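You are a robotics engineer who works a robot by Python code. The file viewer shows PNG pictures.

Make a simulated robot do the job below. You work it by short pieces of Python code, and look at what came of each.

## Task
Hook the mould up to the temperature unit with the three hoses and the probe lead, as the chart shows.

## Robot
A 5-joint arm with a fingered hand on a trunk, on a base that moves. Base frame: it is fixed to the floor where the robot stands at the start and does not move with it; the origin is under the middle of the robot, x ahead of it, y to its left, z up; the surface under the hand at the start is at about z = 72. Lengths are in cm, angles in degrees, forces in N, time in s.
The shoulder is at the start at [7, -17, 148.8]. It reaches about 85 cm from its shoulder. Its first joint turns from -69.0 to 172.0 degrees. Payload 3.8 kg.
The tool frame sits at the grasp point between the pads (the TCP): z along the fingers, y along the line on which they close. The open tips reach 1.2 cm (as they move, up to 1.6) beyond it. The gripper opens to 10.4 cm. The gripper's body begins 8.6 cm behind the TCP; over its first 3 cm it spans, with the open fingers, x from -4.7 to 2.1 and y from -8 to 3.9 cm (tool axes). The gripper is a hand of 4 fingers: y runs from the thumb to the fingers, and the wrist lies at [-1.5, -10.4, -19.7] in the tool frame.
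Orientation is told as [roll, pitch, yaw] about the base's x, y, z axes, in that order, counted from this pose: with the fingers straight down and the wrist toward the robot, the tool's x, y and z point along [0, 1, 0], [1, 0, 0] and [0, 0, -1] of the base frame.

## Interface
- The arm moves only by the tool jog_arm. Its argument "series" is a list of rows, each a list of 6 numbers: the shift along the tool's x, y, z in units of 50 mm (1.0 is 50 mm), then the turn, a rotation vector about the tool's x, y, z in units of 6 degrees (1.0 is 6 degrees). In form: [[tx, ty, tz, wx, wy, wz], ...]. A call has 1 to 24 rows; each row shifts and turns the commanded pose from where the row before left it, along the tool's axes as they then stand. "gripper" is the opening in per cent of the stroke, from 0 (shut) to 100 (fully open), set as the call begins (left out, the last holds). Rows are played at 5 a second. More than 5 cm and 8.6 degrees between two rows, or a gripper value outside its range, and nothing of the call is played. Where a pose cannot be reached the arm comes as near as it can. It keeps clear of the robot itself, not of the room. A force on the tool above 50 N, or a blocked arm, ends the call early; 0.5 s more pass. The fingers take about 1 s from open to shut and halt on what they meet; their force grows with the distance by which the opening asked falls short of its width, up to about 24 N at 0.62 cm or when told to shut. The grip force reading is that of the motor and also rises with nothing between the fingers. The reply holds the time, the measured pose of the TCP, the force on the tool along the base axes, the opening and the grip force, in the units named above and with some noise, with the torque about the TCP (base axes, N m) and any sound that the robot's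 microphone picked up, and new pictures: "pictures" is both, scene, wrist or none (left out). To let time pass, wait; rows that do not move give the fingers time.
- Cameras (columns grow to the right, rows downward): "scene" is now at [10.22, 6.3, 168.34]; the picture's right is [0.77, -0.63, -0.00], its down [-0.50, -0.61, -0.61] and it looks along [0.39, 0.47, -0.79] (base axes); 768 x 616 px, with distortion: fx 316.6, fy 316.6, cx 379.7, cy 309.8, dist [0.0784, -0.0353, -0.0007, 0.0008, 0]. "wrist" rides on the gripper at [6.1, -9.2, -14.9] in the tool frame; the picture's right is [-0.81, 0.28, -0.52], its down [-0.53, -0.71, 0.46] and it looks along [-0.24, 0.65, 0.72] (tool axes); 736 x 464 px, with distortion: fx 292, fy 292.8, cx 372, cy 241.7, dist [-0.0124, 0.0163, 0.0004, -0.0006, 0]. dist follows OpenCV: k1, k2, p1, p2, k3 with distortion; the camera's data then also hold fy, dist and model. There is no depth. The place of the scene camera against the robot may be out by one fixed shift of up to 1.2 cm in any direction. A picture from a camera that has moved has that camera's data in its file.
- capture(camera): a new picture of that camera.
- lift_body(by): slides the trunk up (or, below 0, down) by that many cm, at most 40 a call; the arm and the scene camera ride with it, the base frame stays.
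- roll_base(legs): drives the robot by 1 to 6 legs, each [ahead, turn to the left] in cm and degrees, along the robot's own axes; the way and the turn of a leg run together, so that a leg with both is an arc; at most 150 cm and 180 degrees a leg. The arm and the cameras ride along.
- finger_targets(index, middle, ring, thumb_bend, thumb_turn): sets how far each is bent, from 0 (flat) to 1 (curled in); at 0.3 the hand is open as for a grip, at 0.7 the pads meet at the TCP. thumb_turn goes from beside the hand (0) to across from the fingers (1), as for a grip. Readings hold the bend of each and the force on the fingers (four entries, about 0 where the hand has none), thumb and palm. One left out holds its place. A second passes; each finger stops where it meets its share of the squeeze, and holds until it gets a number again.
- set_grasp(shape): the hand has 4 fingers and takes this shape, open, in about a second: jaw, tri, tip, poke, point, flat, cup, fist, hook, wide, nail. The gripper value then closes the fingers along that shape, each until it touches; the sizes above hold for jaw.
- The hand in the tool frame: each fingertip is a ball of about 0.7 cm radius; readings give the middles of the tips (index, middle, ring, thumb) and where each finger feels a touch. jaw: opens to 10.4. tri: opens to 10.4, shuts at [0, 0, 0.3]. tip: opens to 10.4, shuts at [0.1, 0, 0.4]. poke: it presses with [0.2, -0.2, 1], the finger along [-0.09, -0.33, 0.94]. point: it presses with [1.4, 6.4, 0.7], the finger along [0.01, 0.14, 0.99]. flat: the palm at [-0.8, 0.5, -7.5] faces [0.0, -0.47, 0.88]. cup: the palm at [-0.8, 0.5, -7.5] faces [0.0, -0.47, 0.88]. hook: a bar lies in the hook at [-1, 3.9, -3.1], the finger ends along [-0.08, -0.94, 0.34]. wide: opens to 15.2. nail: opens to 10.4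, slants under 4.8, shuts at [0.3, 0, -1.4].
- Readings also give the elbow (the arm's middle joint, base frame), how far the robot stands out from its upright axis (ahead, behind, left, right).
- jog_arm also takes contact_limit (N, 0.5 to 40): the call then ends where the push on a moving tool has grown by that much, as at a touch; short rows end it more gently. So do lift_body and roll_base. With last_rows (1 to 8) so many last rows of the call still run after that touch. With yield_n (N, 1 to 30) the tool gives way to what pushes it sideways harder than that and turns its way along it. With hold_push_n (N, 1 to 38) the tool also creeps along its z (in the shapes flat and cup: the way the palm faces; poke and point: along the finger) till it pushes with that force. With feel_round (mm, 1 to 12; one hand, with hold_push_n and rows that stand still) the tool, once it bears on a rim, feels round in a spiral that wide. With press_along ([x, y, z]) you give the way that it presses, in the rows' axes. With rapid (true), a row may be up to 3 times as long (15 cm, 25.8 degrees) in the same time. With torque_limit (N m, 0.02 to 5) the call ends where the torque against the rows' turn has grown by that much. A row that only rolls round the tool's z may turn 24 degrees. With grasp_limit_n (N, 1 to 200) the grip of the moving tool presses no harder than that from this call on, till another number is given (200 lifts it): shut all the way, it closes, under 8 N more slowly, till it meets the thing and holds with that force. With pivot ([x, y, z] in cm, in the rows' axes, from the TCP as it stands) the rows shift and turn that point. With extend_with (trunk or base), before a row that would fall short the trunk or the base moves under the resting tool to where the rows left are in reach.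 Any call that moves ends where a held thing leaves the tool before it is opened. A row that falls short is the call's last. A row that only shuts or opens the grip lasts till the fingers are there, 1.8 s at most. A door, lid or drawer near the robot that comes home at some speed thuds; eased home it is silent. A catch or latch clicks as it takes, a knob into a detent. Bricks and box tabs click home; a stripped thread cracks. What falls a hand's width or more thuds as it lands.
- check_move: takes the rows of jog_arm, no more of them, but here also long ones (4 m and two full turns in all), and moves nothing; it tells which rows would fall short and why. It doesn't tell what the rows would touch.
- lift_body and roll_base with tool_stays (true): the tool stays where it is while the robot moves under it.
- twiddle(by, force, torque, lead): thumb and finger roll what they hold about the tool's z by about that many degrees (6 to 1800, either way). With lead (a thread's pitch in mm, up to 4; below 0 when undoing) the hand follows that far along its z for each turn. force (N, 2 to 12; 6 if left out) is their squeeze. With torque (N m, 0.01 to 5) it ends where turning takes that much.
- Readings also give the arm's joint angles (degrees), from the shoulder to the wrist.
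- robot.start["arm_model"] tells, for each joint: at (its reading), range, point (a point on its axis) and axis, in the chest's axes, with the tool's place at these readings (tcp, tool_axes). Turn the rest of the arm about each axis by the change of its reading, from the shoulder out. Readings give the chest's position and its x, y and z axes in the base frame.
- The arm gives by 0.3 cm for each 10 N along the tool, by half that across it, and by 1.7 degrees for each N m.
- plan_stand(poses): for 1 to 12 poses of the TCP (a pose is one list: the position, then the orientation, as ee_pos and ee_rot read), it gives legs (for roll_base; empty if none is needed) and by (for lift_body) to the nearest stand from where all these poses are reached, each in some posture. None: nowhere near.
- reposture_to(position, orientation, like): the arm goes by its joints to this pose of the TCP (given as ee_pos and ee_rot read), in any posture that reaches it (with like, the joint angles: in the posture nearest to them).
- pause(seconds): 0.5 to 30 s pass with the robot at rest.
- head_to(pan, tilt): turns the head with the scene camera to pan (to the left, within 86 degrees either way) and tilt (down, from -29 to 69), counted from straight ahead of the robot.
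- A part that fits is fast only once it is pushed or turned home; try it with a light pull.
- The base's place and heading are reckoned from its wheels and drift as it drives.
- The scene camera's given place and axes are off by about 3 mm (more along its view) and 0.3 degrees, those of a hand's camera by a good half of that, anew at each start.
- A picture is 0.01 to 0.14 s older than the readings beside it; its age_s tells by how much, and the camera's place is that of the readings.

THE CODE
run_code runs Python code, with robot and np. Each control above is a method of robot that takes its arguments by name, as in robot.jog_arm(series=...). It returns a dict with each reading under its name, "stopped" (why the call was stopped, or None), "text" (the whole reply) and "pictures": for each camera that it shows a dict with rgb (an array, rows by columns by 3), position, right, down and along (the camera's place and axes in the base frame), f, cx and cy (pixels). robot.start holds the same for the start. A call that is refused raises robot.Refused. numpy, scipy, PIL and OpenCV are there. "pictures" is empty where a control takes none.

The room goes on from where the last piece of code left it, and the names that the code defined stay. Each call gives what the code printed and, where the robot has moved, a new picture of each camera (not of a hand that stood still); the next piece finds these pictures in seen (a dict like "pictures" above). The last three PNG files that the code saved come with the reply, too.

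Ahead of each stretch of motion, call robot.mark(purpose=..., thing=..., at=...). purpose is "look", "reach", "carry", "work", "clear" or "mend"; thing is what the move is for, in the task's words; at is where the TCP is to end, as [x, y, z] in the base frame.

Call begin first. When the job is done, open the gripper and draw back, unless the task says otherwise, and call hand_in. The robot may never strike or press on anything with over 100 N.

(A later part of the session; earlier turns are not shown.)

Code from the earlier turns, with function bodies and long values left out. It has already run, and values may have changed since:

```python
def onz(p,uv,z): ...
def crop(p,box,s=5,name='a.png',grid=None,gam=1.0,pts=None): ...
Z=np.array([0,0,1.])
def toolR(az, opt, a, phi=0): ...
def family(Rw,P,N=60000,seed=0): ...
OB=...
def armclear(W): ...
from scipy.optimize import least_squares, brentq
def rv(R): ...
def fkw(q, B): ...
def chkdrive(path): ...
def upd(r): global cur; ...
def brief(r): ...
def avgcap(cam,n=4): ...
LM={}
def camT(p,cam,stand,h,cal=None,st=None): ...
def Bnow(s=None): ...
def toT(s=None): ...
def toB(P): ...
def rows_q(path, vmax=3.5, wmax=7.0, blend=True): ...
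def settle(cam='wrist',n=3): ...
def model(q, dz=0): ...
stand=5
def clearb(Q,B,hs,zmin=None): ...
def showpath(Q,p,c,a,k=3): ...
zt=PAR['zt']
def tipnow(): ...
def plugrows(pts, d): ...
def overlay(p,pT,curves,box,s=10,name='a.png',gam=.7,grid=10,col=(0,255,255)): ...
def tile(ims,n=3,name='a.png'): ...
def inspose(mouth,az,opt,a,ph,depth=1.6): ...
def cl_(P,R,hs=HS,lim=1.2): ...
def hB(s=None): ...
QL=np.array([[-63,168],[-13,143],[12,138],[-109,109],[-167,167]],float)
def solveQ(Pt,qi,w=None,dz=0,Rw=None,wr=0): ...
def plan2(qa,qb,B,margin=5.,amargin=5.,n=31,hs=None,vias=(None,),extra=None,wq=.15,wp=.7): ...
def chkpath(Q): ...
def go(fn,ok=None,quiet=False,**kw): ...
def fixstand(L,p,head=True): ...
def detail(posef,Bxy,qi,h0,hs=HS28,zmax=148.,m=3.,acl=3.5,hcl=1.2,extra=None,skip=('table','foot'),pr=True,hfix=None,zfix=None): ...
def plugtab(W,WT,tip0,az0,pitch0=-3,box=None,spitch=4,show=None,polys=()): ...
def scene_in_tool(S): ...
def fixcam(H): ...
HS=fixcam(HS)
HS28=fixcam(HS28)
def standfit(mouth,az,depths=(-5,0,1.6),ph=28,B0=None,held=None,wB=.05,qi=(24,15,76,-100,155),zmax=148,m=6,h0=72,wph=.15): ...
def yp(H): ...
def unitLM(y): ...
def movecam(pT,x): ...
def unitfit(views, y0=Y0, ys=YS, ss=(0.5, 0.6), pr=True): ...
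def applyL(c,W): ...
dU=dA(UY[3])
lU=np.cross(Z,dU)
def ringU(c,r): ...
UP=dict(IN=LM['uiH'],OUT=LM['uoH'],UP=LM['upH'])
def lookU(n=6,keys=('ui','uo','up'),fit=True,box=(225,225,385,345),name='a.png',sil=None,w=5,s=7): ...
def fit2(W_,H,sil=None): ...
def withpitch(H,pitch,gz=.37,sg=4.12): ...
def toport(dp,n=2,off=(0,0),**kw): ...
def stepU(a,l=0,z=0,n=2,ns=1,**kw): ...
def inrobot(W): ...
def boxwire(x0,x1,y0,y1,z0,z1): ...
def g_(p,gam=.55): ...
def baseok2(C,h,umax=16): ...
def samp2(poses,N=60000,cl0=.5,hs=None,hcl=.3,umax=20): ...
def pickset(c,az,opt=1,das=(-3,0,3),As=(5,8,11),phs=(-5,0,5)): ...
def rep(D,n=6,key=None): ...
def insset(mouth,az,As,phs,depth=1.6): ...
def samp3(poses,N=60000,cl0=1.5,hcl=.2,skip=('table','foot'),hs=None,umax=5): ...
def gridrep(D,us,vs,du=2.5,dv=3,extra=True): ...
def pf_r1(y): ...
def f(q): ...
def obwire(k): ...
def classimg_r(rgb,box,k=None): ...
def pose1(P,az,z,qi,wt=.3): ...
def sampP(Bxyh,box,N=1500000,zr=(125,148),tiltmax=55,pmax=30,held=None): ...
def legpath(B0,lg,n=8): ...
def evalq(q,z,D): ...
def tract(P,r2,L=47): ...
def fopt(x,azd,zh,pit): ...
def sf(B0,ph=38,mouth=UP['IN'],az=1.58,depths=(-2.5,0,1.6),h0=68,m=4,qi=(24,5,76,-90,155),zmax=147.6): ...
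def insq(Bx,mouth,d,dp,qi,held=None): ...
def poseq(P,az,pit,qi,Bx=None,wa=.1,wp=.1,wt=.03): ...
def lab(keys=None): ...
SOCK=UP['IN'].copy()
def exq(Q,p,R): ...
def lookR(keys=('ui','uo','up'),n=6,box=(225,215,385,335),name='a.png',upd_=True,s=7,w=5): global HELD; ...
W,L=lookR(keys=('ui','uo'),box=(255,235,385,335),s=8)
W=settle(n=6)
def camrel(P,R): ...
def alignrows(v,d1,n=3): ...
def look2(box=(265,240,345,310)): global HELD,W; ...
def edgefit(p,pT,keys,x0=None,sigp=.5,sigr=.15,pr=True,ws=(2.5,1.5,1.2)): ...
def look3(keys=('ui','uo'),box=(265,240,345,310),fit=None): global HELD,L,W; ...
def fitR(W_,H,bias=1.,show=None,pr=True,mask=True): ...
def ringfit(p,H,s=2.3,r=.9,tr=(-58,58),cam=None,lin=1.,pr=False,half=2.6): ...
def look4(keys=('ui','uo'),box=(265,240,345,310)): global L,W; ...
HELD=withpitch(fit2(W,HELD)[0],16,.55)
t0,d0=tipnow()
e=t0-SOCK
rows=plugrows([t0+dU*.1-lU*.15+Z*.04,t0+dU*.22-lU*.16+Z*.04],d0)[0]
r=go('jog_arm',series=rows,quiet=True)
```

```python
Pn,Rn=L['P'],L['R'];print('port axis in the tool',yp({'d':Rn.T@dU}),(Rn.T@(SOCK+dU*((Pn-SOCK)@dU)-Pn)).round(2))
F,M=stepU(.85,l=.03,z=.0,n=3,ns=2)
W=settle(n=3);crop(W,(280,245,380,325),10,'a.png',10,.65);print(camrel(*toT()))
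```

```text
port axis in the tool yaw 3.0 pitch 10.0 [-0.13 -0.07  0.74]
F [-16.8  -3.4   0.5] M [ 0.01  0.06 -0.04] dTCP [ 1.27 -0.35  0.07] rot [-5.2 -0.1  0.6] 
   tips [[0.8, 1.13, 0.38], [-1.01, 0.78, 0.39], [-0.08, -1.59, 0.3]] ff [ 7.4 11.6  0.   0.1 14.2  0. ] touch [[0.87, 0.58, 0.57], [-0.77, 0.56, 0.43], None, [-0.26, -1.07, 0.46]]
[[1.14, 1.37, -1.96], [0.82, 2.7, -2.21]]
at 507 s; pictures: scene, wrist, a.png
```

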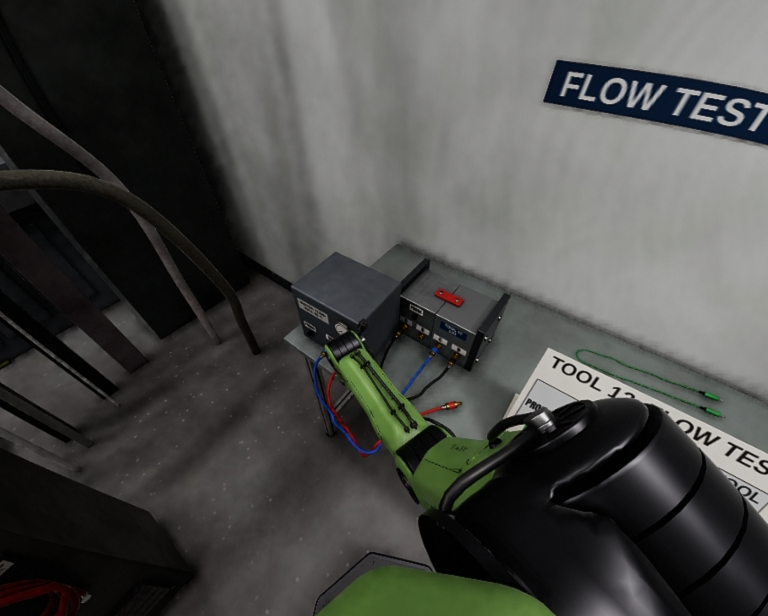

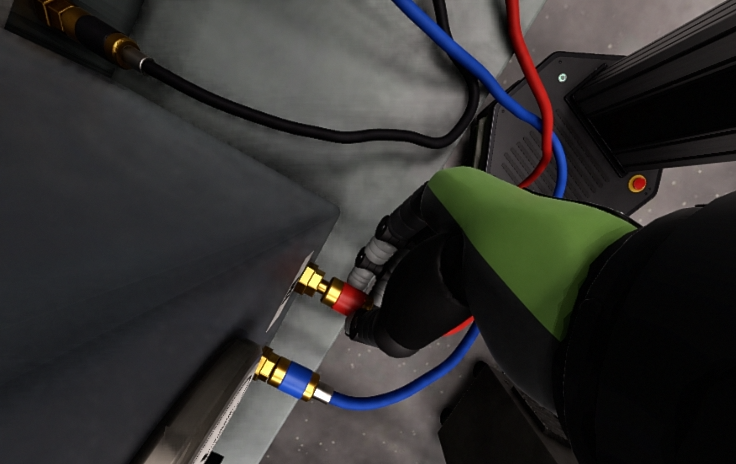

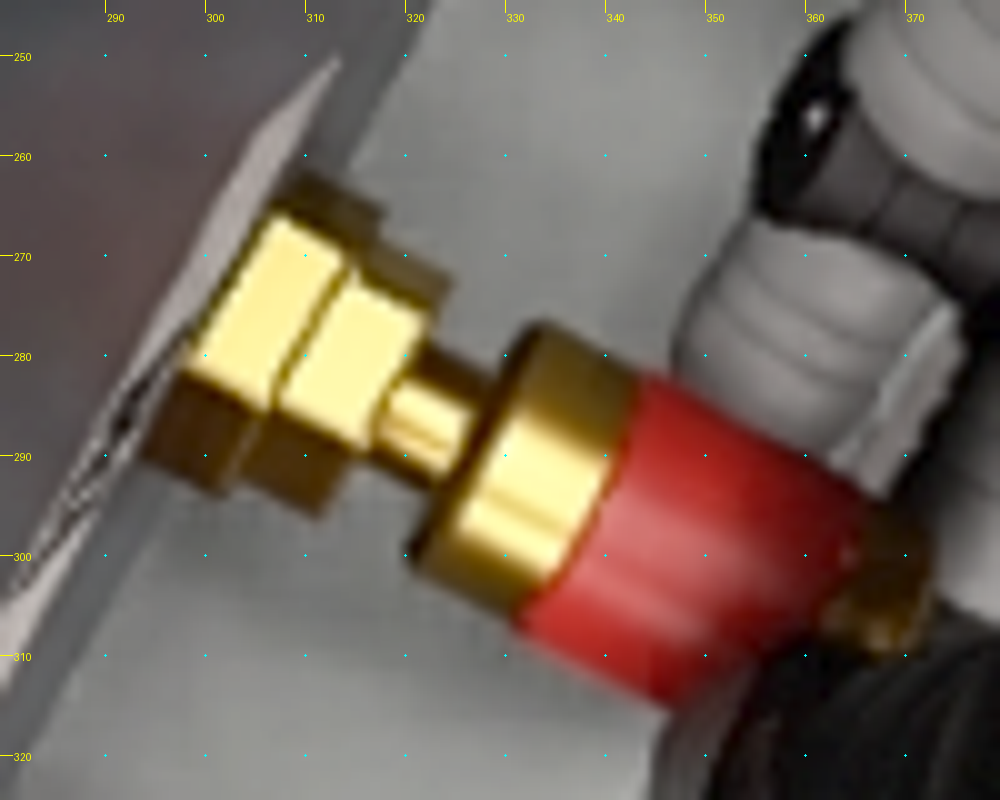

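```python
F,M=stepU(.7,l=.08,z=.07,n=3,ns=2)
W=settle(n=3);crop(W,(280,245,380,325),10,'a.png',10,.65);print(camrel(*toT()))
```

```text
F [-19.8  -5.7   1. ] M [ 0.01  0.1  -0.05] dTCP [ 1.89 -0.3   0.12] rot [-6.8  0.   0.5] 
   tips [[0.98, 0.93, 0.44], [-1.01, 0.78, 0.39], [-0.23, -1.52, 0.32]] ff [ 7.8 16.2  0.   0.  14.3  0. ] touch [[0.85, 0.63, 0.57], [-0.8, 0.61, 0.56], None, [-0.34, -1.05, 0.46]]
[[0.47, 1.61, -1.56], [0.14, 2.95, -1.77]]
at 508 s; pictures: scene, wrist, a.png
```

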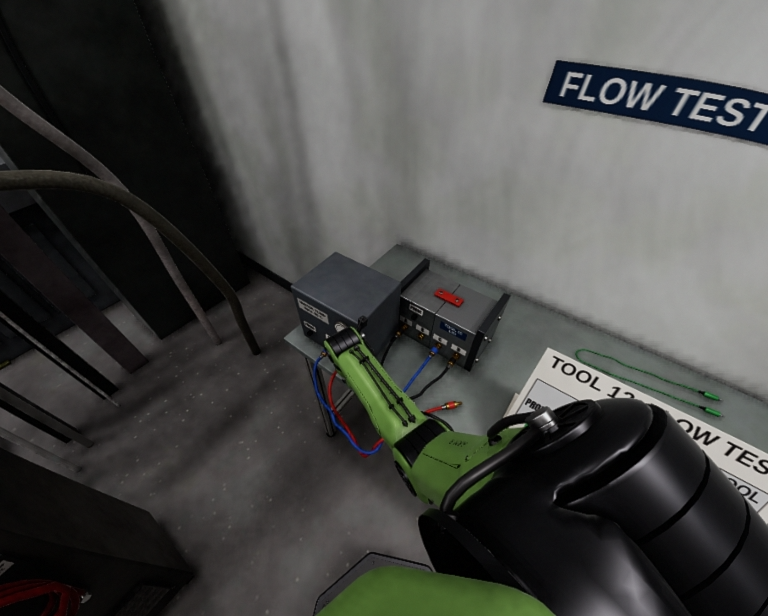

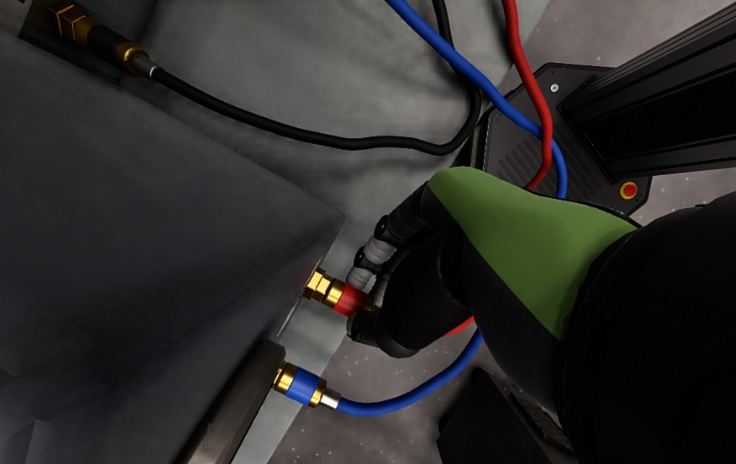

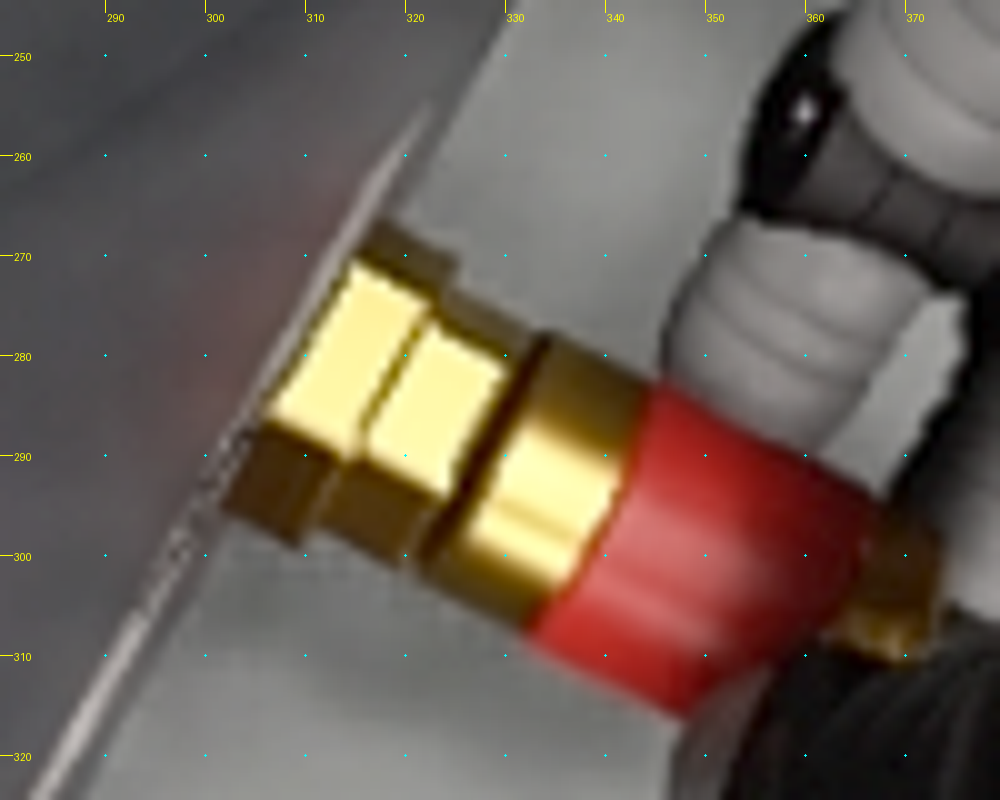

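```python
F,M=stepU(-1.55,l=.05,n=4,ns=2)
W=settle(n=3);crop(W,(280,245,380,325),10,'a.png',10,.65)
```

```text
F [ 3.9 -4.4  1. ] M [-0.05  0.05  0.1 ] dTCP [ 1.82 -0.28  0.25] rot [-3.5 -0.3 -0.3] 
   tips [[0.97, 1.16, 0.4], [-0.88, 0.88, 0.35], [-0.06, -1.39, 0.32]] ff [ 9.5  7.6  0.   0.  11.2  0. ] touch [[1.05, 0.82, 0.54], [-0.61, 0.49, 0.66], None, [0.0, -1.02, 0.53]]
at 511 s; pictures: scene, wrist, a.png
```

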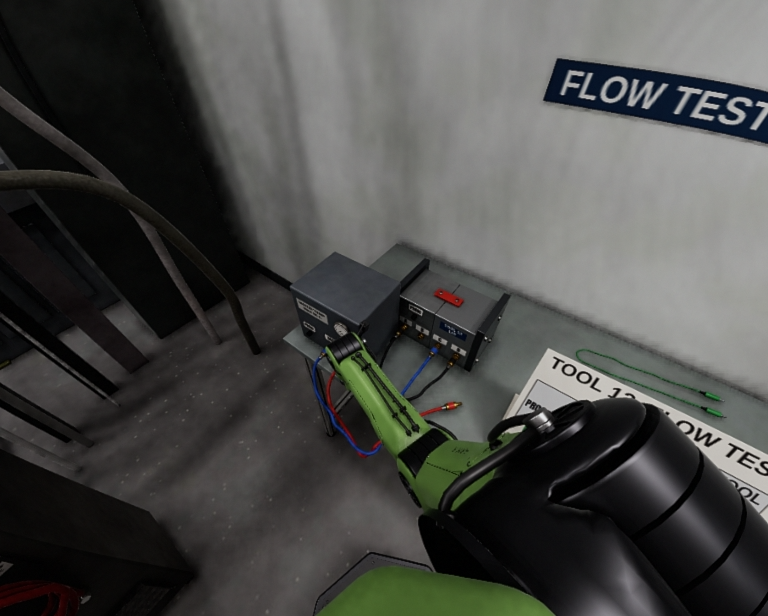

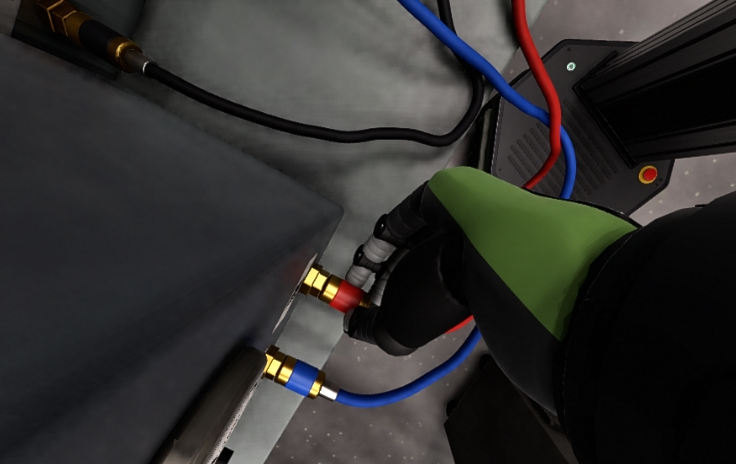

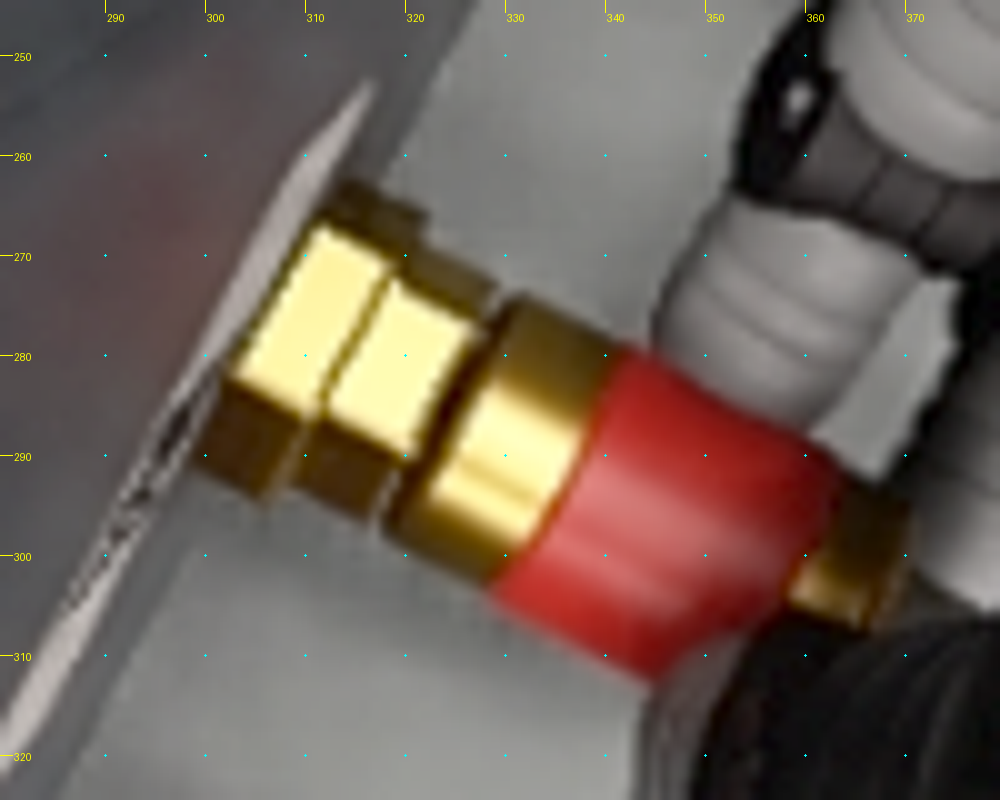

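```python
S10=avgcap('scene',8);ST10=camT(S10,'scene',stand,hB())
overlay(S10,ST10,lab(),(380,320,490,440),10,'a.png',.8,10)
print(Bnow())
```

```text
[-22.83  16.86 147.29  71.55]
at 511 s; pictures: a.png
```

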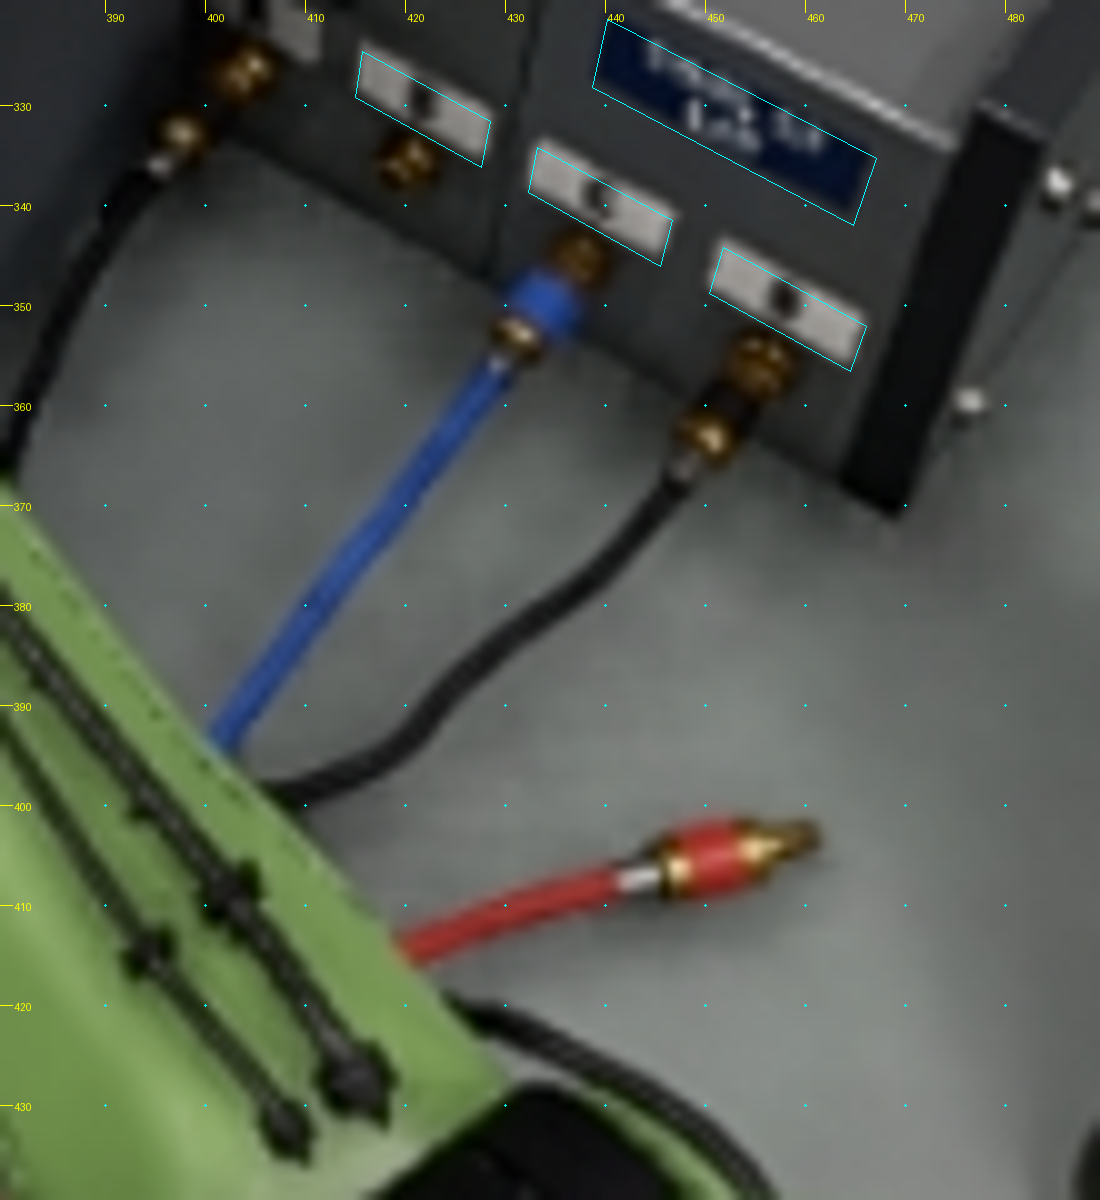

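```python
tp2=onz(ST10,(461.3,403.3),zt+.9);f2=onz(ST10,(441.3,408.2),zt+.9);d2=(tp2-f2)/np.linalg.norm(tp2-f2);az2=np.degrees(np.arctan2(d2[1],d2[0]));g2=tp2-4.12*d2;print(tp2,f2,np.linalg.norm(tp2-f2),az2,g2)
OB['plugIN']=(UP['IN']-dU*3,np.array([3.,1,1]),OB['unit'][2])
D=samp2(pickset(g2,az2),N=40000);rep(D,8)
B=Bnow().copy()
if len(D):
    dist=np.hypot(D[:,0]-B[0],D[:,1]-B[1]);rep(D,12,key=lambda D:-dist-.3*abs(D[:,11])-.3*abs(D[:,12]-8)-.3*abs(D[:,13])+np.minimum(D[:,9],4))
```

```text
[30.5  32.24 86.01] [26.04 35.85 86.01] 5.733940323693691 -39.02013028064658 [27.3  34.83 86.01]
0 solutions
at 511 s; pictures: none, as the robot has not moved
```

```python
for P,Rw,tag in pickset(g2,az2,das=(0,),As=(5,8,11),phs=(-5,0,5,10)):
    Q,C,h,W_,e=family(Rw,np.array(P,float),20000,0);ok=baseok2(C,h,20)&(Q>QL[:,0]).all(1)&(Q<QL[:,1]).all(1)
    print(tag,cl_(P,Rw,HS28,2.5),len(Q),ok.sum(),armclear(W_[ok]).max().round(1) if ok.any() else None)
```

```text
(0, 5, -5) {'mould': (1.0, [6.7, -10.2, -16.4]), 'table': (-0.0, [0.0, -2.2, 0.3]), 'plugD': (-0.7, [0.0, -4.1, -3.9])} 6960 80 4.2
(0, 5, 0) {'mould': (2.2, [6.7, -10.2, -16.4]), 'table': (0.0, [-0.9, 2.2, 0.4]), 'plugD': (-0.4, [0.0, -4.1, -3.9])} 6039 72 5.5
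(0, 5, 5) {'table': (-0.1, [-0.9, 2.2, 0.4]), 'plugD': (-0.0, [0.0, -4.1, -3.9])} 5209 95 6.9
(0, 5, 10) {'table': (-0.3, [-0.9, 2.2, 0.4]), 'plugD': (0.4, [0.0, -4.1, -3.9])} 4427 94 8.2
(0, 8, -5) {'mould': (1.7, [6.7, -10.2, -16.4]), 'table': (-0.0, [0.0, -2.2, 0.3]), 'plugD': (-0.7, [0.0, -4.1, -3.9])} 6977 76 4.9
(0, 8, 0) {'table': (-0.0, [-0.9, 2.2, 0.4]), 'plugD': (-0.4, [0.0, -4.1, -3.9])} 6181 77 6.2
(0, 8, 5) {'table': (-0.2, [-0.9, 2.2, 0.4]), 'plugD': (-0.0, [0.0, -4.1, -3.9])} 5337 84 7.5
(0, 8, 10) {'table': (-0.4, [-0.9, 2.2, 0.4]), 'plugD': (0.4, [0.0, -4.1, -3.9])} 4566 99 8.8
(0, 11, -5) {'mould': (2.4, [6.7, -10.2, -16.4]), 'table': (-0.0, [0.0, -2.2, 0.3]), 'plugD': (-0.5, [0.0, -4.1, -3.9])} 7127 79 5.6
(0, 11, 0) {'table': (-0.0, [-0.9, 2.2, 0.4]), 'plugD': (-0.3, [0.0, -4.1, -3.9])} 6319 87 6.8
(0, 11, 5) {'table': (-0.2, [-0.9, 2.2, 0.4]), 'plugD': (0.0, [0.0, -4.1, -3.9])} 5507 89 8.1
(0, 11, 10) {'table': (-0.4, [-0.9, 2.2, 0.4]), 'plugD': (0.4, [0.0, -4.1, -3.9])} 4733 102 9.4
at 511 s; pictures: none, as the robot has not moved
```

```python
OB['plugD']=(np.array([37,39.7,89.5]),np.array([3.,1,1]),np.eye(3));OB['hoseD']=(np.array([32,40.3,88.6]),np.array([2.,.7,1.]),np.eye(3))
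D=samp2(pickset(g2,az2),N=60000,hcl=0);rep(D,4)
rep(D,14,key=lambda D:-np.hypot(D[:,0]-B[0],D[:,1]-B[1])-.3*abs(D[:,11])-.3*abs(D[:,12]-8)-.3*abs(D[:,13])+np.minimum(D[:,9],4))
```

```text
6199 solutions
  u -40.0 6.0 v -9.0 111.0 h -20.0 74.0
   B [-40.  36. 135.  51.] q [  43.   32.   27. -105.  154.] arm 6.2 hand 0.5 [0. 8. 0.]
   B [-40.  64. 131.  35.] q [  36.   41.   37. -103.  134.] arm 6.2 hand 0.5 [0. 8. 0.]
   B [-40.  74. 130.  36.] q [ 42.  50.  18. -88. 125.] arm 5.9 hand 0.5 [0. 8. 0.]
   B [-40.  67. 134.  39.] q [ 41.  45.  14. -85. 131.] arm 6.2 hand 0.5 [0. 8. 0.]
6199 solutions
  u -40.0 6.0 v -9.0 111.0 h -20.0 74.0
   B [-31.  22. 139.  53.] q [  44.   18.   24. -105.  167.] arm 5.5 hand 0.5 [0. 5. 0.]
   B [-28.  21. 141.  57.] q [  41.   18.   24. -107.  167.] arm 4.8 hand 0.1 [ 3.  5. -5.]
   B [-29.  24. 144.  54.] q [ 40.  17.  22. -98. 166.] arm 6.0 hand 0.5 [3. 5. 0.]
   B [-31.  18. 137.  60.] q [  48.   22.   17. -108.  166.] arm 4.8 hand 0.1 [ 3.  5. -5.]
   B [-31.  22. 141.  55.] q [  42.   19.   23. -102.  165.] arm 6.0 hand 0.5 [3. 5. 0.]
   B [-32.  17. 136.  65.] q [  50.   26.   13. -106.  167.] arm 5.5 hand 0.0 [ 3.  8. -5.]
   B [-33.  22. 137.  54.] q [  47.   21.   21. -105.  165.] arm 5.5 hand 0.5 [0. 5. 0.]
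   B [-33.  16. 135.  61.] q [  53.   24.   12. -103.  165.] arm 6.0 hand 0.5 [3. 5. 0.]
   B [-32.  25. 140.  53.] q [  39.   20.   30. -105.  167.] arm 6.2 hand 0.5 [0. 8. 0.]
   B [-30.  23. 142.  50.] q [  36.   15.   36. -103.  166.] arm 7.3 hand 0.9 [3. 5. 5.]
   B [-29.  24. 142.  56.] q [  41.   20.   20. -103.  165.] arm 4.8 hand 0.1 [ 3.  5. -5.]
   B [-34.  14. 133.  66.] q [  54.   27.   14. -106.  167.] arm 6.7 hand 0.4 [3. 8. 0.]
   B [-29.  24. 146.  51.] q [ 36.  15.  27. -94. 166.] arm 7.3 hand 0.9 [3. 5. 5.]
   B [-34.  24. 140.  57.] q [ 46.  24.  16. -99. 166.] arm 6.2 hand 0.5 [0. 8. 0.]
at 511 s; pictures: none, as the robot has not moved
```

```python
HB=LM['HB'] if 'HB' in LM else None;print(HB,LM['HP'])
Dp=D[(abs(D[:,11])<4)&(abs(D[:,12]-8)<4)&(D[:,13]>-1)]
gridrep(Dp,range(-36,-15,4),range(16,41,5),2,2.5)
Di=samp3(insset(HB,0,(8,11),(20,26,32,38)),N=100000);print(len(Di))
for P,Rw,tag in insset(HB,0,(8,),(14,20,26,32,38,44)): print(tag,cl_(P,Rw,HS,2.5))
gridrep(Di,range(-36,-15,4),range(16,41,5),2,2.5)
```

```text
[39.79 51.69 89.5 ] [39.86 54.7  96.48]
      | v=16                    | v=21                    | v=26                    | v=31                    | v=36                    
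u -36 | h 69 z132 m 2 f  0 q 165 | h 56 z135 m 5 f  5 q 162 | h 54 z139 m 8 f  0 q 158 | h 51 z138 m10 f  5 q 156 | h 43 z139 m 8 f  5 q 158 
u -32 | h 56 z136 m 1 f  5 q 166 | h 52 z140 m 5 f  5 q 162 | h 54 z140 m 5 f  0 q 162 | h 48 z144 m 9 f  0 q 158 | h 45 z142 m 9 f  0 q 157 
u -28 |                         | h 50 z142 m 1 f  5 q 166 | h 47 z143 m 2 f  5 q 164 | h 47 z147 m 4 f  0 q 163 | h 45 z147 m 9 f  0 q 158 
u -24 |                         |                         |                         | h 44 z146 m 2 f  5 q 164 | h 41 z148 m 7 f  5 q 160 
u -20 |                         |                         |                         | h 46 z148 m 1 f  0 q 166 | h 44 z148 m 2 f  0 q 163 
u -16 |                         |                         |                         |                         |                         
0
(0, 8, 14) {'unit': (-0.4, [-1.5, -8.8, -17.5]), 'mould': (2.0, [0.9, 1.6, 0.4]), 'nutB': (0.9, [0.9, 1.6, 0.4]), 'probe': (2.1, [0.0, -4.1, -6.5]), 'plugA': (2.3, [0.0, -2.5, -1.1]), 'plugC': (0.7, [-0.9, 3.2, -2.3])}
(0, 8, 20) {'unit': (1.6, [-1.5, -8.8, -17.5]), 'mould': (2.0, [0.9, 1.6, 0.4]), 'nutB': (0.9, [0.9, 1.6, 0.4]), 'probe': (2.1, [0.0, -4.2, -5.0]), 'plugC': (0.3, [-0.9, 3.4, -3.1])}
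(0, 8, 26) {'mould': (2.0, [0.9, 1.6, 0.4]), 'nutB': (0.9, [0.9, 1.6, 0.4]), 'probe': (2.1, [0.0, -3.8, -3.9]), 'plugC': (-0.1, [-0.9, 3.4, -3.1])}
(0, 8, 32) {'mould': (2.0, [0.9, 1.6, 0.4]), 'nutB': (0.9, [0.9, 1.6, 0.4]), 'probe': (2.2, [0.0, -3.8, -3.9]), 'plugC': (-0.5, [1.1, 3.4, -3.1])}
(0, 8, 38) {'mould': (2.0, [0.9, 1.6, 0.4]), 'nutB': (0.9, [0.9, 1.6, 0.4]), 'probe': (2.5, [0.0, -3.8, -3.9]), 'plugC': (-0.7, [1.1, 3.4, -3.1])}
(0, 8, 44) {'mould': (2.0, [0.9, 1.6, 0.4]), 'table': (2.5, [-0.9, 1.6, 0.4]), 'nutB': (0.9, [0.9, 1.6, 0.4]), 'plugC': (-1.3, [-0.9, 3.6, -4.0])}
      | v=16                    | v=21                    | v=26                    | v=31                    | v=36                    
u -36 |                         |                         |                         |                         |                         
u -32 |                         |                         |                         |                         |                         
u -28 |                         |                         |                         |                         |                         
u -24 |                         |                         |                         |                         |                         
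u -20 |                         |                         |                         |                         |                         
u -16 |                         |                         |                         |                         |
at 511 s; pictures: none, as the robot has not moved
```

```python
Di=samp3(insset(HB,0,(7,10,13),(20,24)),N=150000,hcl=-.3);print(len(Di))
gridrep(Di,range(-36,-15,4),range(16,41,5),2,2.5)
```

```text
1467
      | v=16                    | v=21                    | v=26                    | v=31                    | v=36                    
u -36 | h 70 z123 m10 f 24 q 131 | h 68 z121 m10 f 24 q 127 | h 54 z129 m13 f 24 q 128 | h 54 z137 m10 f 24 q 128 | h 49 z137 m20 f 24 q 126 
u -32 | h 68 z130 m16 f 24 q 142 | h 61 z127 m11 f 24 q 133 | h 56 z137 m21 f 24 q 134 | h 52 z134 m17 f 24 q 129 | h 47 z141 m24 f 24 q 127 
u -28 | h 66 z137 m11 f 24 q 141 | h 60 z138 m19 f 24 q 139 | h 57 z131 m 5 f 24 q 137 | h 52 z144 m23 f 24 q 133 | h 50 z147 m26 f 24 q 134 
u -24 | h 65 z140 m18 f 24 q 144 | h 62 z145 m13 f 24 q 143 | h 56 z136 m10 f 24 q 138 | h 52 z147 m27 f 24 q 137 | h 51 z141 m11 f 24 q 141 
u -20 | h 67 z143 m18 f 24 q 148 | h 62 z146 m21 f 24 q 146 | h 60 z148 m22 f 24 q 145 | h 53 z148 m21 f 24 q 141 | h 48 z144 m11 f 24 q 137 
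u -16 | h 67 z144 m15 f 24 q 152 | h 64 z143 m 9 f 24 q 151 | h 60 z148 m20 f 24 q 147 | h 56 z147 m14 f 24 q 145 | h 56 z144 m10 f 24 q 151
at 511 s; pictures: none, as the robot has not moved
```

```python
def pf2(y):
    Rw=toolR(az2+y[0],1,8.5+y[1],0+y[2]);return np.array([g2[0],g2[1],zt+1.22]),Rw,np.r_[1*y[0],1*y[1],1*y[2]]
def pfB(y):
    P,Rw=inspose(HB,y[0],1,10+y[1],22+y[2],1.6);return P,Rw,np.r_[3*y[0],3*y[1],1*y[2]]
for Bxy in ((-24,31),(-24,34),(-26,31),(-28,30),(-27,33)):
    x=detail(pf2,Bxy,[35,25,30,-95,162],46,m=1,zmax=147.6,hcl=.3)
    y=detail(pfB,Bxy,[25,15,55,-85,135],52,hs=HS,hcl=-1,zmax=147.6)
    y=detail(pfB,Bxy,[25,15,55,-85,135],52,hs=HS,hcl=-1,zmax=147.6,hfix=x[6]);print()
```

```text
[-24  31] q [  22.   15.   51. -108.  166.] z 146.1 h 47.1 dev [ 1.8 -3.   0.1] arm 6.0 {'hoseD': 0.5} cost 6.6
[-24  31] q [  27.   18.   74. -106.  138.] z 136.1 h 52.2 dev [ 0.  -0.   1.1] arm 2.1 {'mould': 2.0, 'nutB': 0.9, 'probe': 2.3, 'plugC': 0.1} cost 2.7
[-24  31] q [  29.   14.   76. -106.  135.] z 134.2 h 47.2 dev [ 0.1 -0.4  5.9] arm 3.9 {'mould': 2.0, 'nutB': 0.9, 'probe': 2.3, 'plugC': -0.3} cost 18.6

[-24  34] q [  19.   16.   54. -108.  166.] z 146.4 h 45.8 dev [ 1.  -1.7  0. ] arm 6.1 {'hoseD': 0.5} cost 2.2
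[-24  34] q [  25.   18.   76. -106.  136.] z 136.5 h 49.5 dev [ 0.  -0.   1.1] arm 2.1 {'mould': 2.0, 'nutB': 0.9, 'probe': 2.3, 'plugC': 0.1} cost 2.7
[-24  34] q [  27.   15.   78. -106.  134.] z 135.1 h 45.9 dev [ 0.1 -0.3  4.6] arm 3.4 {'mould': 2.0, 'nutB': 0.9, 'probe': 2.3, 'plugC': -0.2} cost 11.2

[-26  31] q [  24.   16.   48. -108.  166.] z 145.0 h 47.7 dev [ 1.2 -1.9 -0. ] arm 6.1 {'hoseD': 0.5} cost 2.8
[-26  31] q [  31.   19.   71. -106.  136.] z 134.6 h 51.6 dev [ 0.  -0.   1.1] arm 2.1 {'mould': 2.0, 'nutB': 0.9, 'probe': 2.3, 'plugC': 0.1} cost 2.7
[-26  31] q [  32.   15.   72. -106.  134.] z 133.1 h 47.7 dev [ 0.1 -0.3  4.8] arm 3.5 {'mould': 2.0, 'nutB': 0.9, 'probe': 2.3, 'plugC': -0.2} cost 12.3

[-28  30] q [  28.   18.   44. -108.  166.] z 143.5 h 48.8 dev [ 0.8 -1.2 -0.1] arm 6.2 {'hoseD': 0.5} cost 1.2
[-28  30] q [  35.   20.   66. -106.  135.] z 132.6 h 52.2 dev [ 0.  -0.   1.1] arm 2.1 {'mould': 2.0, 'nutB': 0.9, 'probe': 2.3, 'plugC': 0.1} cost 2.7
[-28  30] q [  37.   17.   67. -106.  134.] z 131.4 h 48.8 dev [ 0.1 -0.2  4.2] arm 3.3 {'mould': 2.0, 'nutB': 0.9, 'probe': 2.3, 'plugC': -0.2} cost 9.6

[-27  33] q [  24.   18.   49. -108.  166.] z 144.6 h 47.1 dev [ 0.4 -0.6 -0. ] arm 6.2 {'hoseD': 0.5} cost 0.2
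[-27  33] q [  31.   19.   71. -106.  134.] z 134.0 h 49.7 dev [ 0.  -0.   1.1] arm 2.1 {'mould': 2.0, 'nutB': 0.9, 'probe': 2.3, 'plugC': 0.1} cost 2.7
[-27  33] q [  32.   17.   71. -106.  133.] z 133.1 h 47.1 dev [ 0.1 -0.2  3.5] arm 3.0 {'mould': 2.0, 'nutB': 0.9, 'probe': 2.3, 'plugC': -0.1} cost 6.7
at 511 s; pictures: none, as the robot has not moved
```

```python
HELDI=HELD;HELD=None
B=Bnow().copy();B2=np.array([-27,33,B[2],47.8])
def poseR(P,Rw,qi,Bx,wr=.1,m=2):
    f=lambda q:np.r_[fkw(q,Bx)[0]-P,wr*np.degrees(rv(fkw(q,Bx)[1]@Rw.T))]
    s=least_squares(f,np.clip(qi,QL[:,0]+m+.1,QL[:,1]-m-.1),bounds=(QL[:,0]+m,QL[:,1]-m));p,R,c,a=clearb(s.x[None],Bx,HS28)
    print(p[0].round(1),'q',s.x.round(0),'x az %.0f'%np.degrees(np.arctan2(R[0][1,0],R[0][0,0])),'z',R[0][:,2].round(2),'hand %.1f arm %.1f'%(c[0],a[0]));return s.x
qc=poseR(np.array([24,36,114]),toolR(-25,1,10,15),[20,18,90,-100,160],B2)
e=B2[:2]-B[:2];hd=np.degrees(np.arctan2(e[1],e[0]));lg=[[0,round(hd-B[3],1)],[round(np.linalg.norm(e),1),0],[0,round(B2[3]-hd,1)]];print(lg)
hs=HS28;D=legpath(B,lg,8);P,RR,c,a=evalq(qc,B[2],D);print(c.round(1),a.min(),P[::4].round(0).tolist(),chkdrive(D))
# release: along -tool z
Pn,Rn=toT();qr=solveQ(Pn-Rn[:,2]*2.2+Z*.8-dU*.3,cur.q,Rw=Rn,wr=1);qr2=solveQ(Pn-Rn[:,2]*4+Z*2-dU*1.5,qr,Rw=Rn,wr=1);print(cur.q,qr.round(1),qr2.round(1))
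for q_ in (cur.q,qr,qr2): print(cl_(*model(q_),HS28,2.5),camrel(*model(q_))[0],np.degrees(rv(model(q_)[1]@Rn.T)).round(1))
Q,p,c,a=plan2(qr2,qc,B,margin=4,amargin=5,hs=HS28);showpath(Q,p,c,a)
```

```text
[ 25.5  36.5 111.9] q [ -15.   36.  136. -107.  165.] x az -14 z [ 0.6   0.48 -0.64] hand 13.8 arm 19.8
[[0, 32.9], [16.7, 0], [0, -56.7]]
[16.3 13.3 10.9  9.5  7.7  7.8  9.4 11.7 14.4 14.8 15.2 15.7 16.1 16.6 17.  17.5 17.9 13.2  8.9  5.5  3.   5.   8.9 14.6 13.8] 9.686310264414036 [[24.0, 41.0, 112.0], [15.0, 53.0, 112.0], [3.0, 63.0, 112.0], [1.0, 71.0, 112.0], [-1.0, 79.0, 112.0], [18.0, 61.0, 112.0], [26.0, 36.0, 112.0]] max u of body -3.5, nearest leg 64.0, min u -27.0
[ 15.7   5.2  71.6 -72.1 164.5] [ 12.1   5.5  81.1 -78.1 164.7] [  8.8   5.   90.1 -83.8 164.9]
{'unit': (1.8, [6.2, -9.4, -15.4]), 'nutIN': (1.2, [0.9, 2.2, 0.4]), 'plugIN': (0.1, [0.9, 2.2, 0.4])} [1.15, 1.26, -2.4] [ 0. -0. -0.]
{'plugIN': (1.5, [-0.9, 2.2, 0.4])} [1.91, 3.48, -3.98] [-0.2 -0.3  0. ]
{} [3.28, 5.77, -5.41] [0.  0.2 0.2]
    [  9.   5.  90. -84. 165.] [15.3 60.  95.7] hand 3.3 arm 10.9
    [  6.   7.  96. -86. 165.] [16.3 58.2 97.2] hand 4.0 arm 12.3
    [  4.   9. 101. -89. 165.] [17.1 56.3 98.8] hand 4.0 arm 14.0
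    [  1.  11. 107. -91. 165.] [ 18.   54.4 100.3] hand 4.2 arm 15.8
    [ -1.  14. 111. -94. 165.] [ 19.   52.5 101.9] hand 5.2 arm 16.6
    [ -3.  17. 116. -96. 165.] [ 19.9  50.7 103.6] hand 6.6 arm 15.4
    [ -5.  20. 121. -98. 165.] [ 20.7  48.8 105.2] hand 8.2 arm 14.2
    [  -8.   23.  125. -100.  165.] [ 21.5  46.9 106.9] hand 10.0 arm 13.0
    [ -10.   27.  129. -102.  165.] [ 22.3  45.  108.5] hand 12.1 arm 12.1
    [ -12.   31.  132. -105.  165.] [ 23.1  43.  110.2] hand 14.2 arm 11.4
    [ -15.   36.  136. -107.  165.] [ 23.9  41.2 111.9] hand 16.3 arm 11.1
at 511 s; pictures: none, as the robot has not moved
```

```python
qp=np.array([20,17,57,-108,166.])
def fq(q):
    P,RR,c,a=evalq(q,B[2],D);return np.r_[.1*(q-qr2),.1*(q-qp),3*np.clip(5.5-c,0,None),2*np.clip(6-a,0,None)]
for qi in (qc,[10,15,105,-90,160],[-10,20,110,-90,160]):
    s=least_squares(fq,np.clip(qi,QL[:,0]+3,QL[:,1]-3),bounds=(QL[:,0]+2,QL[:,1]-2));P,RR,c,a=evalq(s.x,B[2],D);print(s.x.round(0),round(s.cost,1),c.min().round(1),a.min().round(1),P[::8].round(0).tolist(),RR[-1][:,2].round(2))
```

```text
[ 34.  16.  86. -92. 165.] 10.6 5.5 15.2 [[31.0, 69.0, 117.0], [-6.0, 90.0, 117.0], [-10.0, 106.0, 117.0], [43.0, 59.0, 117.0]] [ 0.66  0.6  -0.45]
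[  -2.    6.  100. -107.  165.] 16.6 5.3 9.7 [[11.0, 45.0, 92.0], [-10.0, 59.0, 92.0], [-14.0, 75.0, 92.0], [15.0, 45.0, 92.0]] [ 0.25  0.38 -0.89]
[  -4.   11.  110. -107.  165.] 23.2 5.2 12.3 [[15.0, 46.0, 97.0], [-7.0, 62.0, 97.0], [-11.0, 78.0, 97.0], [20.0, 44.0, 97.0]] [ 0.38  0.43 -0.82]
at 511 s; pictures: none, as the robot has not moved
```

```python
OB['loops']=(np.array([9,58,86]),np.array([9.,16,5.5]),np.eye(3))
for qi in ([-8,13,118,-107,165],):
    s=least_squares(fq,np.clip(qi,QL[:,0]+3,QL[:,1]-3),bounds=(QL[:,0]+2,QL[:,1]-2));P,RR,c,a=evalq(s.x,B[2],D);print(s.x.round(0),round(s.cost,1),c.round(1),a.min().round(1),P[::4].round(0).tolist(),RR[-1][:,2].round(2))
qc=s.x;del OB['loops']
Q,p,c,a=plan2(qr2,qc,B,margin=4,amargin=5,hs=HS28);showpath(Q,p,c,a,6);print(chkpath(np.vstack([cur.q,qr,Q[::8],qc])))
```

```text
[  -3.    9.  113. -106.  163.] 24.9 [ 5.5  5.5  5.5  5.5  5.5  5.5  6.   7.3  9.1  9.5  9.9 10.3 10.7 11.1 11.5 12.  12.6  8.4  5.9  5.5  5.5  5.5  5.5  5.3  5.5] 14.1 [[13.0, 49.0, 99.0], [3.0, 58.0, 99.0], [-10.0, 63.0, 99.0], [-12.0, 71.0, 99.0], [-14.0, 79.0, 99.0], [7.0, 68.0, 99.0], [19.0, 48.0, 99.0]] [ 0.38  0.52 -0.76]
    [  9.   5.  90. -84. 165.] [15.3 60.  95.7] hand 3.3 arm 10.9
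    [  6.   6.  95. -88. 164.] [14.9 57.8 96.4] hand 5.4 arm 12.4
    [  4.   6. 100. -93. 164.] [14.6 55.6 97.1] hand 6.6 arm 13.9
    [  2.   7. 105. -97. 163.] [14.2 53.3 97.9] hand 7.8 arm 15.5
    [  -0.    8.  109. -102.  163.] [13.8 51.1 98.7] hand 9.4 arm 17.2
    [  -3.    9.  113. -106.  163.] [13.4 48.8 99.5] hand 11.3 arm 18.8
every row is in reach
at 511 s; pictures: scene, wrist
```

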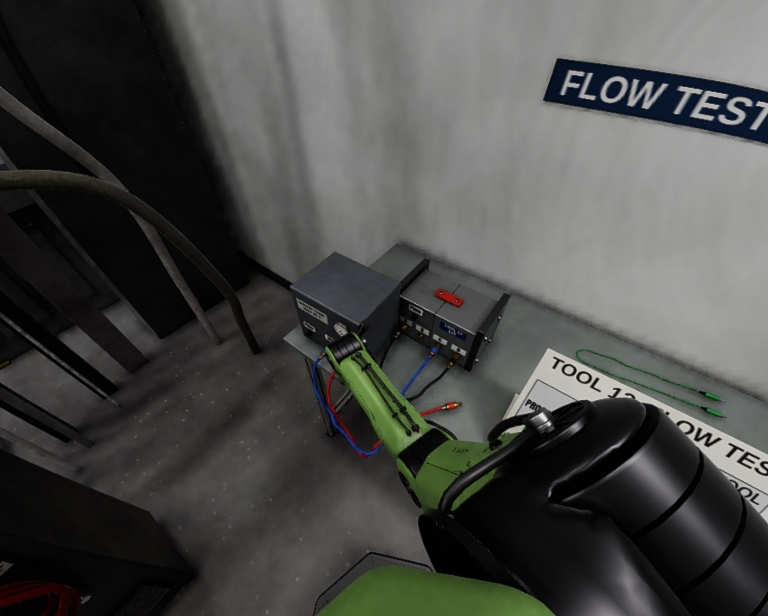

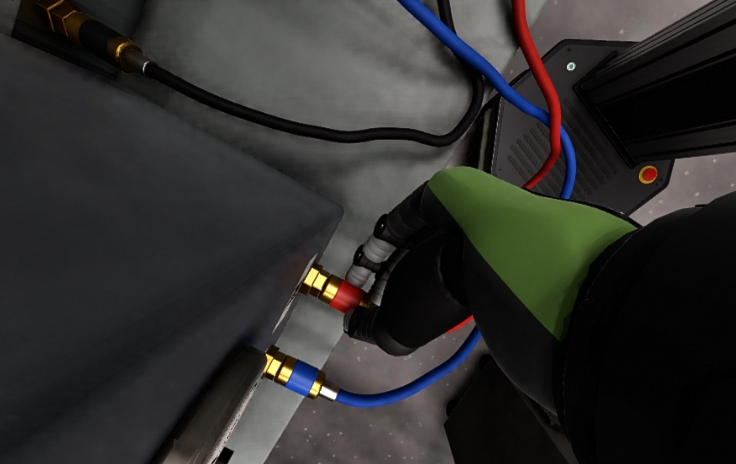

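```python
robot.mark(purpose='clear',thing='red hose, first plug',at=toB(model(qc)[0]).round(1).tolist())
path=np.vstack([cur.q,qr,Q[::3]]);rows,qq=rows_q(path,2.0,6)
r=go('jog_arm',series=[[0]*6]*3+rows,gripper=28,grasp_limit_n=8)
W11=settle(n=4)
```

```text
[jog_arm] stopped None; time_s 514.9; ee_pos [2.6, 49.59, 99.42]; ee_rot [12.2, 38.6, -70.7]; force [0.5, -0.5, -0.4]; torque [-0.02, 0.0, -0.02]
finger_gap 3.01; gripper_force 0.1; finger forces [0.0, 0.0, 0.0, 0.0, 0.0, 0.0]
fingertips [[0.8, 2.15, 0.4], [-0.72, 2.22, 0.45], [-2.5, -0.68, -5.52], [0.08, -2.28, 0.34]]
joint angles [-2.5, 8.3, 0.0, 113.0, 0.0, -105.6, 162.4]; chest position [-25.99, 10.74, 147.41]; 
  >> joints allow a turn about the tool's z of: [0.0, 0.0]
at 515 s; pictures: scene, wrist
```

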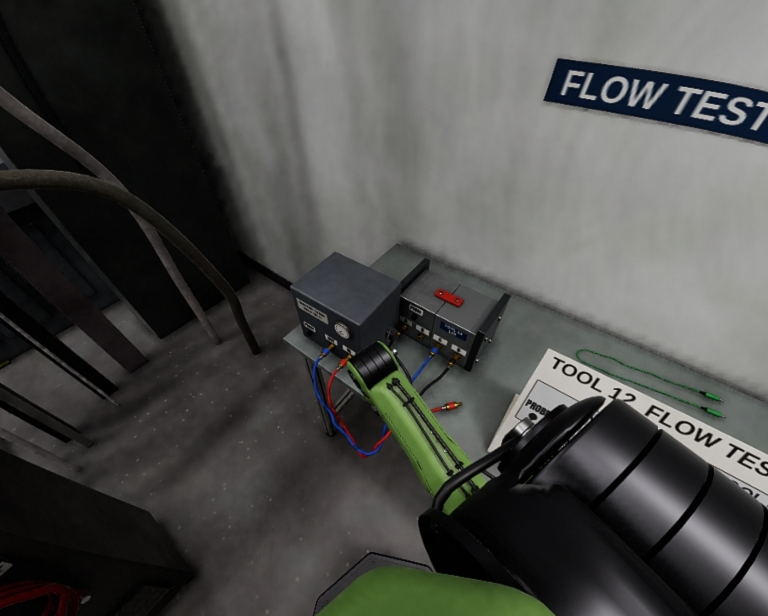

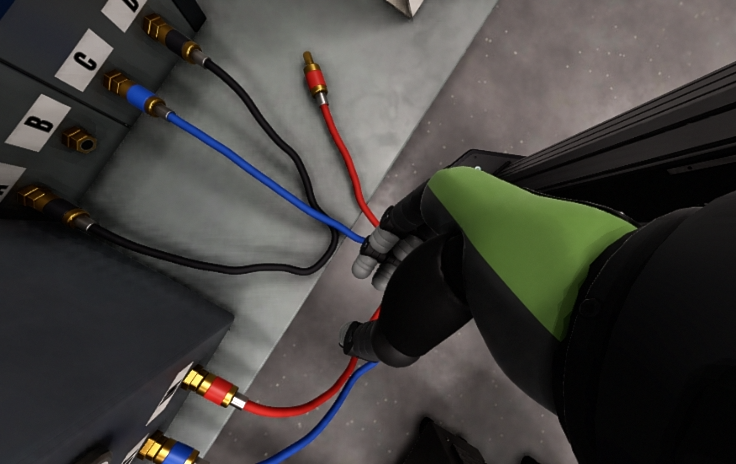

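```python
WT11=camT(W11,'wrist',stand,0);L,x=edgefit(W11,WT11,('b','lc','ui'),sigp=.5,sigr=.2,ws=(4,2.5,1.5,1.2));fixstand(L,W11,True)
t0_=onz(L,(307.5,52),zt+.9);f0=onz(L,(323,104),zt+.9);az2=np.degrees(np.arctan2(*(t0_-f0)[1::-1]));sh=[]
tp2,d2=plugtab(W11,L,t0_,az2,pitch0=1,spitch=3,box=(294,44,338,110),show=sh);az2=np.degrees(np.arctan2(d2[1],d2[0]));g2=tp2-4.12*d2
crop(W11,(130,350,270,464),8,'a.png',None,.7);tile(sh,3,'b.png')
B=Bnow().copy();print(B)
for Bxy in ((-27,33),(-28,34)):
    x=detail(pf2,Bxy,[35,25,30,-95,162],46,m=1,zmax=147.6,hcl=.3)
    y=detail(pfB,Bxy,[25,15,55,-85,135],52,hs=HS,hcl=-1,zmax=147.6,hfix=x[6])
```

```text
edgefit [-0.11  0.24 -0.1  -0.27 -0.03  0.02 -0.06] med 0.07 TCP shift [-0.1   0.16 -0.11] TCP [13.28 49.16 99.48]
stand moved [-0.09  0.14 -0.11] turn 0.02
x [-0.12 -0.12 -0.   -1.74 -1.27] +- [0.01 0.01 0.01 0.2  0.43] g  cost 417 tip [30.32 32.17 85.96] d [ 0.78 -0.63 -0.01]
   az -39.2 pitch -0.3 grip [27.13 34.77 85.98]
[-23.03  17.05 147.41  71.56]
[-27  33] q [  24.   17.   49. -108.  166.] z 144.7 h 46.9 dev [ 0.4 -0.7 -0. ] arm 6.3 {'hoseD': 0.6} cost 0.4
[-27  33] q [  33.   17.   71. -106.  133.] z 133.0 h 46.9 dev [ 0.1 -0.2  3.7] arm 3.1 {'mould': 2.0, 'nutB': 0.9, 'probe': 2.3, 'plugC': -0.1} cost 7.3
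[-28  34] q [  25.   19.   43. -104.  166.] z 145.7 h 47.3 dev [ 0. -0.  0.] arm 6.4 {'hoseD': 0.6} cost 0.0
[-28  34] q [  33.   18.   70. -106.  132.] z 132.9 h 47.3 dev [ 0.  -0.1  2.3] arm 2.6 {'mould': 2.0, 'nutB': 0.9, 'probe': 2.3, 'plugC': -0.0} cost 3.7
at 515 s; pictures: a.png, b.png
```

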